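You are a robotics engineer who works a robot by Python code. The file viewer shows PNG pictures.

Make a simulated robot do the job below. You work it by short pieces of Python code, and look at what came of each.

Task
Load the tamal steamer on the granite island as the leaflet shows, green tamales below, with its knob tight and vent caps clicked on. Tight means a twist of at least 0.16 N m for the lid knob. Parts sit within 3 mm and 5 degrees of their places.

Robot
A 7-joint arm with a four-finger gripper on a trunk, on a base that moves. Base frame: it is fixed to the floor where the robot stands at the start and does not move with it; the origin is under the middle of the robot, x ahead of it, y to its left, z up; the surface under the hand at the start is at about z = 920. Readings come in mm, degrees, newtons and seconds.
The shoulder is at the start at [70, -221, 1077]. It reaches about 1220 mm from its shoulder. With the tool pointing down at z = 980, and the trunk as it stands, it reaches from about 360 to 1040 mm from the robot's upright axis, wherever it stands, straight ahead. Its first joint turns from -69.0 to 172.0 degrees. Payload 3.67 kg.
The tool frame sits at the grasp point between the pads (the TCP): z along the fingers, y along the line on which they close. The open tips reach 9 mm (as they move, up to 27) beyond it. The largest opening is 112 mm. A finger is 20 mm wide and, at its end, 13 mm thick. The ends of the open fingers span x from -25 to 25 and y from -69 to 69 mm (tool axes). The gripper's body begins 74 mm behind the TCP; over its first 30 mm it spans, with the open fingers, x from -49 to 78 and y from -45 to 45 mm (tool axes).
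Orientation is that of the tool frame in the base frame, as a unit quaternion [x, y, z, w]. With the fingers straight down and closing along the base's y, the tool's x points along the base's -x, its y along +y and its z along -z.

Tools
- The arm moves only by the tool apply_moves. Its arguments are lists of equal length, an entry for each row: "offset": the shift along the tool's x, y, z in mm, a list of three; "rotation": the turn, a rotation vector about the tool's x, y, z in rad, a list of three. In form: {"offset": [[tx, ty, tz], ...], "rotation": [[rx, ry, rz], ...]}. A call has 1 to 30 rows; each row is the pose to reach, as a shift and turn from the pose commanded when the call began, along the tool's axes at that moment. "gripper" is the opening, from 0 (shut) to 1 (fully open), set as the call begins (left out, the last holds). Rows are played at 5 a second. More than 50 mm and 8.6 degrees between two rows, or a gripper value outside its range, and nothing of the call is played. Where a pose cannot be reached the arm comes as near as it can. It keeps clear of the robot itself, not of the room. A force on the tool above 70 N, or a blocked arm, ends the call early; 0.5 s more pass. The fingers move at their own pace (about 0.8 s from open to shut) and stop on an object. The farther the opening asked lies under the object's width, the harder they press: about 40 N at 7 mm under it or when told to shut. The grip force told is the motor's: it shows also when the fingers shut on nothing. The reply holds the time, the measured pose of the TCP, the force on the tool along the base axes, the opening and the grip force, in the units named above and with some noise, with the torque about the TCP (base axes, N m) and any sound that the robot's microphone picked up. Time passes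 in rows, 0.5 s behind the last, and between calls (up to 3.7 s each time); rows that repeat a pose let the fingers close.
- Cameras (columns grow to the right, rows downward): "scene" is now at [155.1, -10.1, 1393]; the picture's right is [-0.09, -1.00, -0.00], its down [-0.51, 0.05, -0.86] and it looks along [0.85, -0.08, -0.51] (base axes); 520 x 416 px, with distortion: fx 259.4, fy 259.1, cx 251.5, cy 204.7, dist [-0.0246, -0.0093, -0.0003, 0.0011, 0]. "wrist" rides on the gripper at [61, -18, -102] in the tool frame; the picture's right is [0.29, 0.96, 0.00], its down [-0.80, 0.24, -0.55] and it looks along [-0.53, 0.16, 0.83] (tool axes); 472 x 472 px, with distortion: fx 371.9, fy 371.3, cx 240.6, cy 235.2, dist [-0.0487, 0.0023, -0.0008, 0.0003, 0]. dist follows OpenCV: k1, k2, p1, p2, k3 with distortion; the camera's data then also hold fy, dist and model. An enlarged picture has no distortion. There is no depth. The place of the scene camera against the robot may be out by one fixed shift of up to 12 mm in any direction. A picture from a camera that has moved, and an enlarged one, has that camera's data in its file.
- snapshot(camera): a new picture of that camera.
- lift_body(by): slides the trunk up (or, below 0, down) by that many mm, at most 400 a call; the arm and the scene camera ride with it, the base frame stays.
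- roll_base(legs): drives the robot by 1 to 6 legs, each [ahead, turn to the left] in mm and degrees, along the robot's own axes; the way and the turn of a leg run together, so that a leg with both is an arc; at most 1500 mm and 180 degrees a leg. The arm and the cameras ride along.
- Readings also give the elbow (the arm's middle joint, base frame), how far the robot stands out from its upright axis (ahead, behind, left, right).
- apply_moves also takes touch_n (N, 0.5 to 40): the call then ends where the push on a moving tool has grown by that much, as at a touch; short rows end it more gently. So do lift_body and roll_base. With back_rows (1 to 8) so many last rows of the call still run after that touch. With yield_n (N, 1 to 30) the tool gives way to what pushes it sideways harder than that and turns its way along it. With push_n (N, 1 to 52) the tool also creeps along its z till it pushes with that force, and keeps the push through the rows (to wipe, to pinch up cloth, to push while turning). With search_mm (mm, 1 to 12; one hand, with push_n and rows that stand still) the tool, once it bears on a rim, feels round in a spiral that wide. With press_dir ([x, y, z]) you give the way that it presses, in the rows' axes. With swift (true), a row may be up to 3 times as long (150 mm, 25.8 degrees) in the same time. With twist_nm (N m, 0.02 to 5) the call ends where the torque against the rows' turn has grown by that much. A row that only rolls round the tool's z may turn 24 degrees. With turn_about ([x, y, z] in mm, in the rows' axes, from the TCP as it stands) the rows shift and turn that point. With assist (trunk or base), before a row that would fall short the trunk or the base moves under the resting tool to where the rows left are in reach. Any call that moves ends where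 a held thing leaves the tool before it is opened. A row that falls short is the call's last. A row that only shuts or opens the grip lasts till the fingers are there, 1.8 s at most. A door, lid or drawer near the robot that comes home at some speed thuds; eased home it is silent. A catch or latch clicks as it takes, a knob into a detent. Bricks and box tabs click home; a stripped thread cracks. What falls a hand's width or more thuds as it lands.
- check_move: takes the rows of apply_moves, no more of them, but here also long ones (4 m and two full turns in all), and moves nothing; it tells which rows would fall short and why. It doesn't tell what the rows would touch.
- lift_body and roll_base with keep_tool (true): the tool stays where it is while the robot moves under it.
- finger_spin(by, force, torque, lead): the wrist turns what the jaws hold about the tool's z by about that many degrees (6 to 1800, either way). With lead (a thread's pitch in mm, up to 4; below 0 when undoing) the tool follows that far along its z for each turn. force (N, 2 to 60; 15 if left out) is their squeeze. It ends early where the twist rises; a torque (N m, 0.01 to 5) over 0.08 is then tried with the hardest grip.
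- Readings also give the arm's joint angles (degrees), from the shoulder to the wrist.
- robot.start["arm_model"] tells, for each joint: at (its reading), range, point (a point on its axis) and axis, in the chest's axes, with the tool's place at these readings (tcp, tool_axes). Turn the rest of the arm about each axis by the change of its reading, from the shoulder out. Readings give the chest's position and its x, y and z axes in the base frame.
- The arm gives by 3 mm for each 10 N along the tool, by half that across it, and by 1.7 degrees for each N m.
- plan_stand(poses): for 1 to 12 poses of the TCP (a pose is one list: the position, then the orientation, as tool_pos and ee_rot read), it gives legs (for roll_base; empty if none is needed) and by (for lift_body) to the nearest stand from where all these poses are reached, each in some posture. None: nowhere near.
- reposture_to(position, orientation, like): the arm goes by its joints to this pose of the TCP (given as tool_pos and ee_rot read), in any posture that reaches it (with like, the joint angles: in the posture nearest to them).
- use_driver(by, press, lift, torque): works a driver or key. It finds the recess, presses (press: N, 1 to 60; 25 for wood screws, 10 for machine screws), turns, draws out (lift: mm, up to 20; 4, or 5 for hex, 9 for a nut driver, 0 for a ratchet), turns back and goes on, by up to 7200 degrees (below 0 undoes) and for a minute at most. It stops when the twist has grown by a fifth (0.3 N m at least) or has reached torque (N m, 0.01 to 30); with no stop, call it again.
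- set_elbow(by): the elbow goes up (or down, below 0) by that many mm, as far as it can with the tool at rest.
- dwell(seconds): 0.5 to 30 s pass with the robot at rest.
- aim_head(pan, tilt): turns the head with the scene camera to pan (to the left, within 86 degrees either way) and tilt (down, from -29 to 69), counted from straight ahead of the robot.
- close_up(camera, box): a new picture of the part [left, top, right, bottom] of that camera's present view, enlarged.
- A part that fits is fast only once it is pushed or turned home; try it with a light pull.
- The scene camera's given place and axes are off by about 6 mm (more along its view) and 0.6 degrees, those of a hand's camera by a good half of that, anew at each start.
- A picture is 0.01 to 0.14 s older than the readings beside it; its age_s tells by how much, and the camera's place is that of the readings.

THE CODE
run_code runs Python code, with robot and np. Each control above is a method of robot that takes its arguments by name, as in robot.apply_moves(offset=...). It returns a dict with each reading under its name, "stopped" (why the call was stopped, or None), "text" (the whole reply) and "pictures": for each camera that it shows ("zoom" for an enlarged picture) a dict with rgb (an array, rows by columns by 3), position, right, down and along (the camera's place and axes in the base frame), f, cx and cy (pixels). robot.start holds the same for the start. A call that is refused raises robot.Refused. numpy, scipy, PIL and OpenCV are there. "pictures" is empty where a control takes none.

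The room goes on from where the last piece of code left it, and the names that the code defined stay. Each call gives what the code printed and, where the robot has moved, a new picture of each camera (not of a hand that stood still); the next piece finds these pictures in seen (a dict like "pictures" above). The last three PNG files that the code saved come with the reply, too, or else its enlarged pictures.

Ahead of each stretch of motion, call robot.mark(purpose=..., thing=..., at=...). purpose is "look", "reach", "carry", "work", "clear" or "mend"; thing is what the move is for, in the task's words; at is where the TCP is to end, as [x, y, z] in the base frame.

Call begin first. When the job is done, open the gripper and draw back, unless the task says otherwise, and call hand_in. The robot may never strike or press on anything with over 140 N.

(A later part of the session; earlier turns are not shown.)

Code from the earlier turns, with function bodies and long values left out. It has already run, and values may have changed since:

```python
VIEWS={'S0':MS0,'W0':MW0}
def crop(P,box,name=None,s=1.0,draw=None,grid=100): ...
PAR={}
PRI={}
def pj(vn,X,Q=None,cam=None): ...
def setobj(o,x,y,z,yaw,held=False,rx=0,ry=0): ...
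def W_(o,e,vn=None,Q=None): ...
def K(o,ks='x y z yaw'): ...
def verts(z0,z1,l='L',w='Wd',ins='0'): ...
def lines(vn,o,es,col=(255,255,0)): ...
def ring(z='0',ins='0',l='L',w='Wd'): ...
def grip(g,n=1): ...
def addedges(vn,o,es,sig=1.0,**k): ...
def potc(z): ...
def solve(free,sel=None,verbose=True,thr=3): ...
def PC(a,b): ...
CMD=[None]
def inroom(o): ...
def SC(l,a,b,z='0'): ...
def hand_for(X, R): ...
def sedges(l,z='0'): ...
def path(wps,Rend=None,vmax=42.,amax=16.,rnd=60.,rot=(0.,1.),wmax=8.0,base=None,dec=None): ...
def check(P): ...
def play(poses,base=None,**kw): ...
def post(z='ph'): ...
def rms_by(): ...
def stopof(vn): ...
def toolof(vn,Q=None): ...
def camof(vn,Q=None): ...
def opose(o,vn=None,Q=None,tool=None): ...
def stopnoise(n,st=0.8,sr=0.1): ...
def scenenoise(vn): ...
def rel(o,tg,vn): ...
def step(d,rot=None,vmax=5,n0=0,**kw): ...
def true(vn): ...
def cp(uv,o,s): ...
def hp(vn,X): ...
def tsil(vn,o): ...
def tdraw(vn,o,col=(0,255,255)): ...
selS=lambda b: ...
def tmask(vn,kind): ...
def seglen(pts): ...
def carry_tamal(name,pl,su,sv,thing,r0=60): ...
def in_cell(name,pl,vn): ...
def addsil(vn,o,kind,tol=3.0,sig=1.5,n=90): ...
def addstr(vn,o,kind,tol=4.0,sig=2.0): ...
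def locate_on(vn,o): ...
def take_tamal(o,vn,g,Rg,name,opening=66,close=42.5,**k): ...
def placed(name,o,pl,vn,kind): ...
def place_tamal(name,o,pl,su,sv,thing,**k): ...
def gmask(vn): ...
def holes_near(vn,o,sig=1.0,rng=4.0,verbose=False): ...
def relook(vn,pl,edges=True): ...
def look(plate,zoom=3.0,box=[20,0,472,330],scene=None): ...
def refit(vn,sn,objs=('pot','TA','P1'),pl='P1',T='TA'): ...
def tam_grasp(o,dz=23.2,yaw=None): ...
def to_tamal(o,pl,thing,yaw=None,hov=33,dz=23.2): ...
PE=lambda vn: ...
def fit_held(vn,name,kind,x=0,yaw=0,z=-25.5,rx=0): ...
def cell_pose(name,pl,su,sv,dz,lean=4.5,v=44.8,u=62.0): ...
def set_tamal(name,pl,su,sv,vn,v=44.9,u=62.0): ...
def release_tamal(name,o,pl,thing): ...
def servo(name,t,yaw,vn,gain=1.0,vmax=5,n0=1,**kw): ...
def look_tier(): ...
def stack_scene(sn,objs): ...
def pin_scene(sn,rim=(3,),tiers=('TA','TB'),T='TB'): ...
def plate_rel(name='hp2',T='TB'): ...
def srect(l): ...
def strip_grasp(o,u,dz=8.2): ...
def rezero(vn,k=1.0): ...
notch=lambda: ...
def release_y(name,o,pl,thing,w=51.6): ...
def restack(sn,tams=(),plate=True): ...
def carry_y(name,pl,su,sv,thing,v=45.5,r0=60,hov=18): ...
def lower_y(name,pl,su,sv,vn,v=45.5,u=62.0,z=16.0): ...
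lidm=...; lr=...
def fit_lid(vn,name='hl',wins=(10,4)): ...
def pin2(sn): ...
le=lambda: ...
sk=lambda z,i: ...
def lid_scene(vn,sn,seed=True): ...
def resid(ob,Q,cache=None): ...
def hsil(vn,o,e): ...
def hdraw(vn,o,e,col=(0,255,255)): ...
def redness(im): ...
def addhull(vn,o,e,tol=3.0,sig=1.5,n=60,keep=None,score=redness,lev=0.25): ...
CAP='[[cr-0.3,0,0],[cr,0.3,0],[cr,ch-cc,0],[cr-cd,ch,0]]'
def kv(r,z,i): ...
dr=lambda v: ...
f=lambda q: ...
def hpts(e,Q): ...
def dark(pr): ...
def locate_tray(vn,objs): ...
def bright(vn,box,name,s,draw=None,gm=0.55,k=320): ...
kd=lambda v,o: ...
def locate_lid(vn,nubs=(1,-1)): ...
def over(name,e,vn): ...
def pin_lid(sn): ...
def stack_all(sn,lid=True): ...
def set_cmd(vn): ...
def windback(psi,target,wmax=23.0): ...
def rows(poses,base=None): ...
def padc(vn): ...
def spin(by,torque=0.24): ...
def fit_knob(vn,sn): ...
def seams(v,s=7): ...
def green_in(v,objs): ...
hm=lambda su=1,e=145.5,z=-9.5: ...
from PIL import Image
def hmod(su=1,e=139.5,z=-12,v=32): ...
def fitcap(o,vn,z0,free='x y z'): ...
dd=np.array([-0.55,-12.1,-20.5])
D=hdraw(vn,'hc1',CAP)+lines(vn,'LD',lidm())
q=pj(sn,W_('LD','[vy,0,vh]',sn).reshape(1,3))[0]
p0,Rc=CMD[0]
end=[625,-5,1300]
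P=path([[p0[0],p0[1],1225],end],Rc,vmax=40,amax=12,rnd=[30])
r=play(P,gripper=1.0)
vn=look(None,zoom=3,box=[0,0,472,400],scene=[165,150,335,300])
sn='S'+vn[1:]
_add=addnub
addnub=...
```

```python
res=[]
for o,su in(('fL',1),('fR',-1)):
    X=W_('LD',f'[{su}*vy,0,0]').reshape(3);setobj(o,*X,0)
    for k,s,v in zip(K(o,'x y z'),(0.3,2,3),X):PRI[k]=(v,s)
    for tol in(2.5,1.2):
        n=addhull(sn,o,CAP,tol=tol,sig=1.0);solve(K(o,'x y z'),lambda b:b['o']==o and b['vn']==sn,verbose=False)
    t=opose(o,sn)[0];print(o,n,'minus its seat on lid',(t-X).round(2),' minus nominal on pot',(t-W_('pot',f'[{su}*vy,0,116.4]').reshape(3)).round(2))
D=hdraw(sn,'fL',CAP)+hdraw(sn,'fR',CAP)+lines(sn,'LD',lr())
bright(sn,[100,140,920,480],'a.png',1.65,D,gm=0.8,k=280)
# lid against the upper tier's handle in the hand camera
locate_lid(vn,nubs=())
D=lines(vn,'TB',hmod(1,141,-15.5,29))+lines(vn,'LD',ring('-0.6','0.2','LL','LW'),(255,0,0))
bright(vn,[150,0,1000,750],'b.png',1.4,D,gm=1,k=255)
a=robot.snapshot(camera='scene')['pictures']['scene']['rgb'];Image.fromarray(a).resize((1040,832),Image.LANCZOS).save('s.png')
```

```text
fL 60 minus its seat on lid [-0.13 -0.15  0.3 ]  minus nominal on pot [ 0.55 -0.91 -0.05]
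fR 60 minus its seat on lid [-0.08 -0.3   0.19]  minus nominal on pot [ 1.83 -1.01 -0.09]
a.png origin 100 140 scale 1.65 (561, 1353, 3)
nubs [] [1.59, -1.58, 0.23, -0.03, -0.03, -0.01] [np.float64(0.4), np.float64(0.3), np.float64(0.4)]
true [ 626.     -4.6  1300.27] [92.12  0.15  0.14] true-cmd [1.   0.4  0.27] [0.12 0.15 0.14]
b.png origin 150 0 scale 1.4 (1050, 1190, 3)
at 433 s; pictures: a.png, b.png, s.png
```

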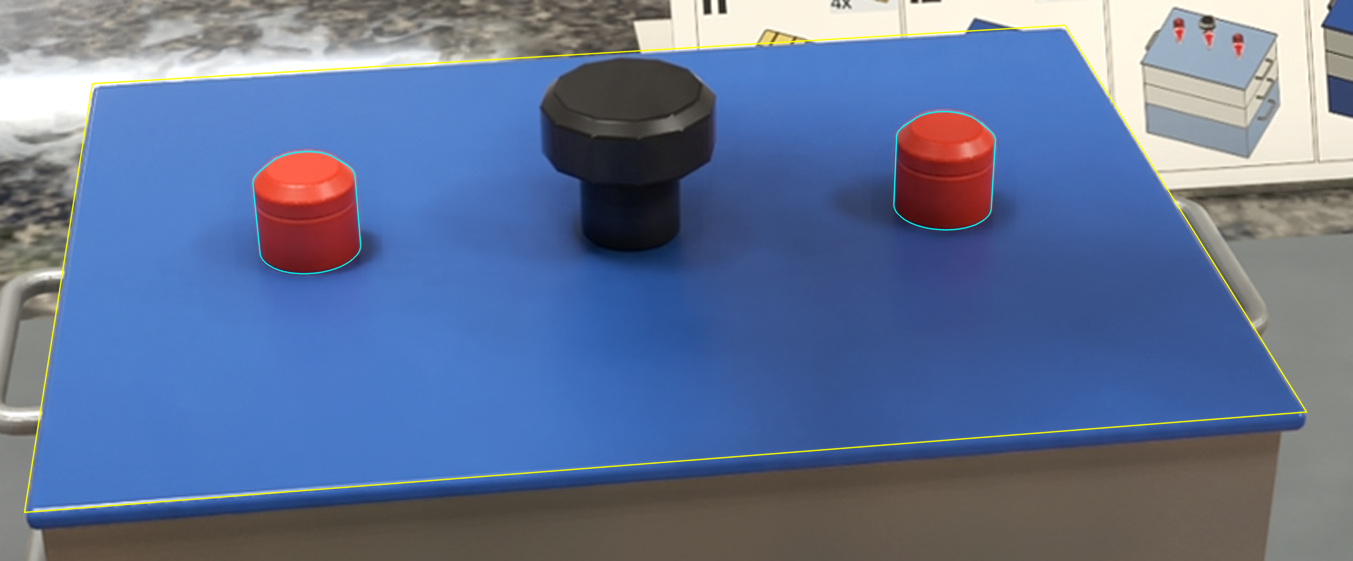

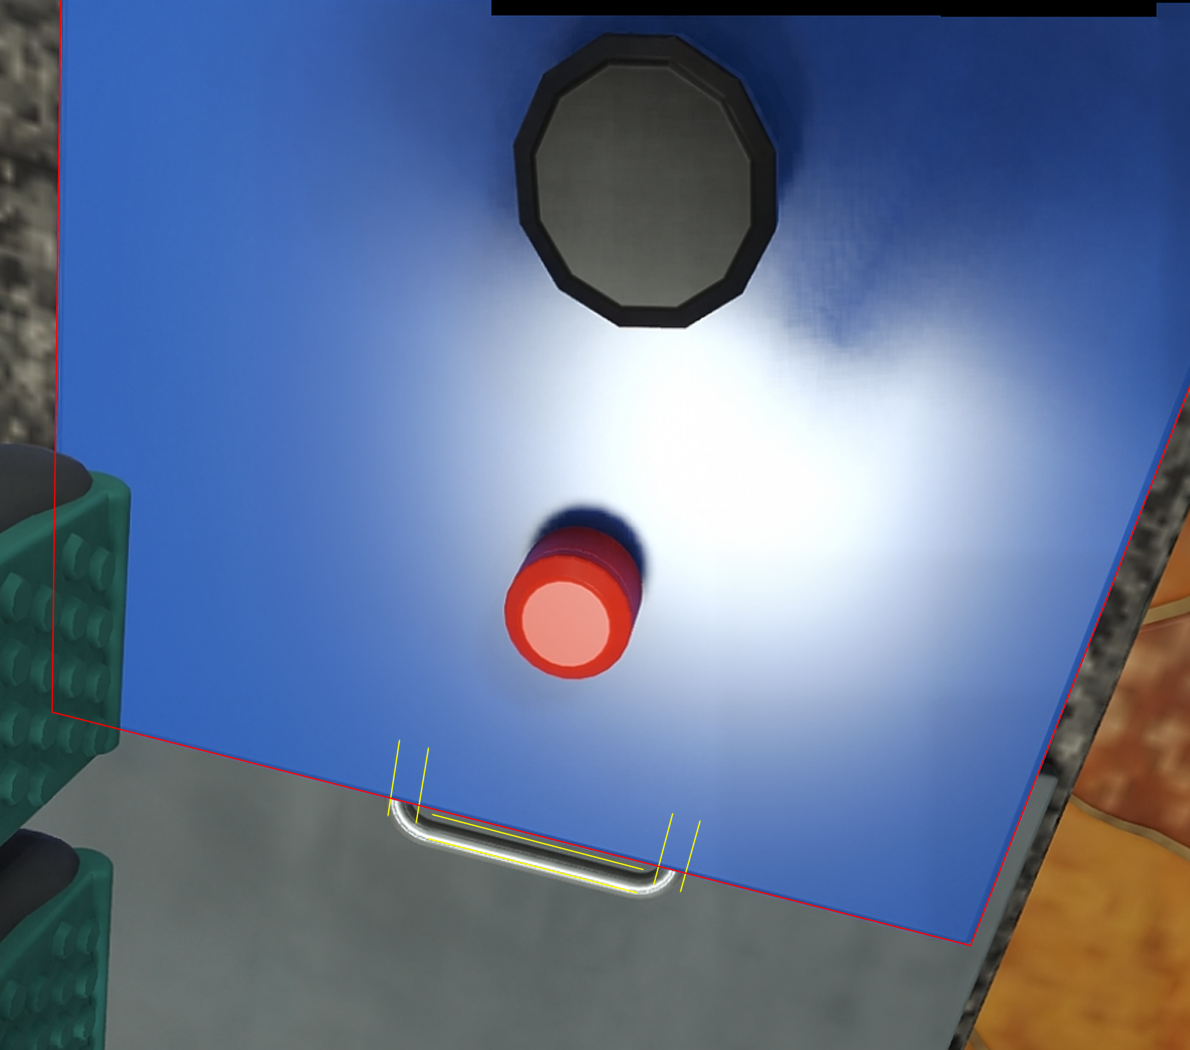

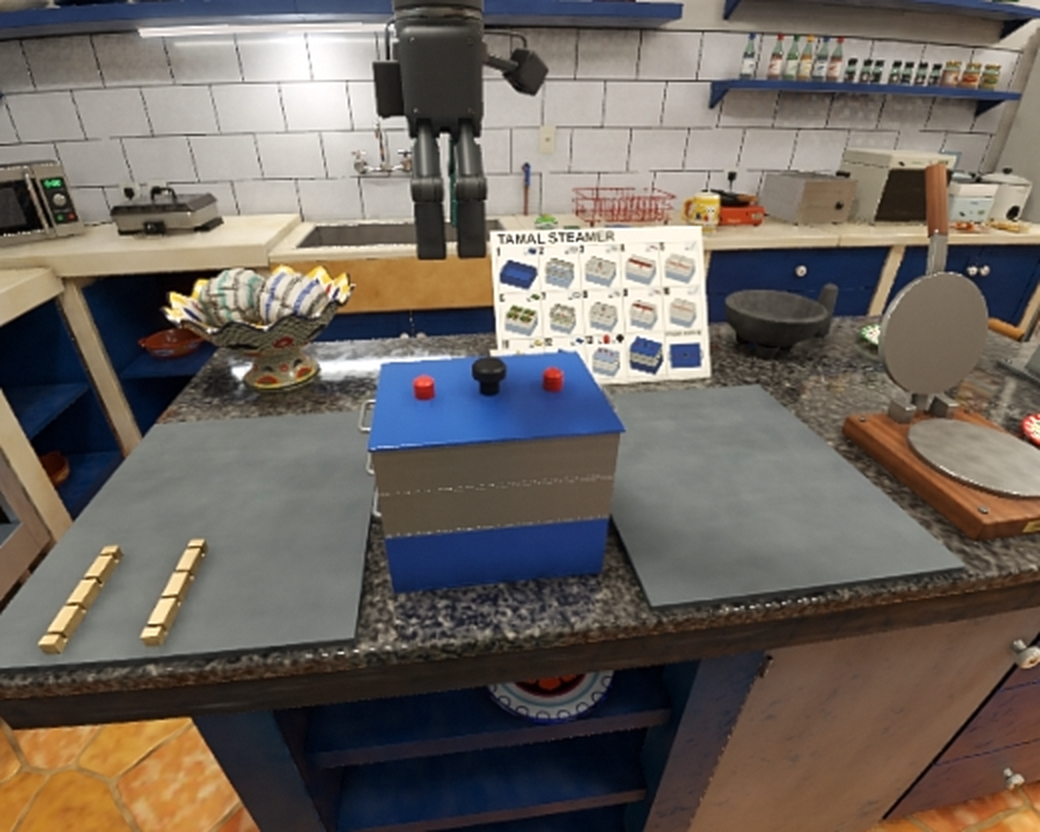

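Request:
hand_in()

```text
Handed in.
```

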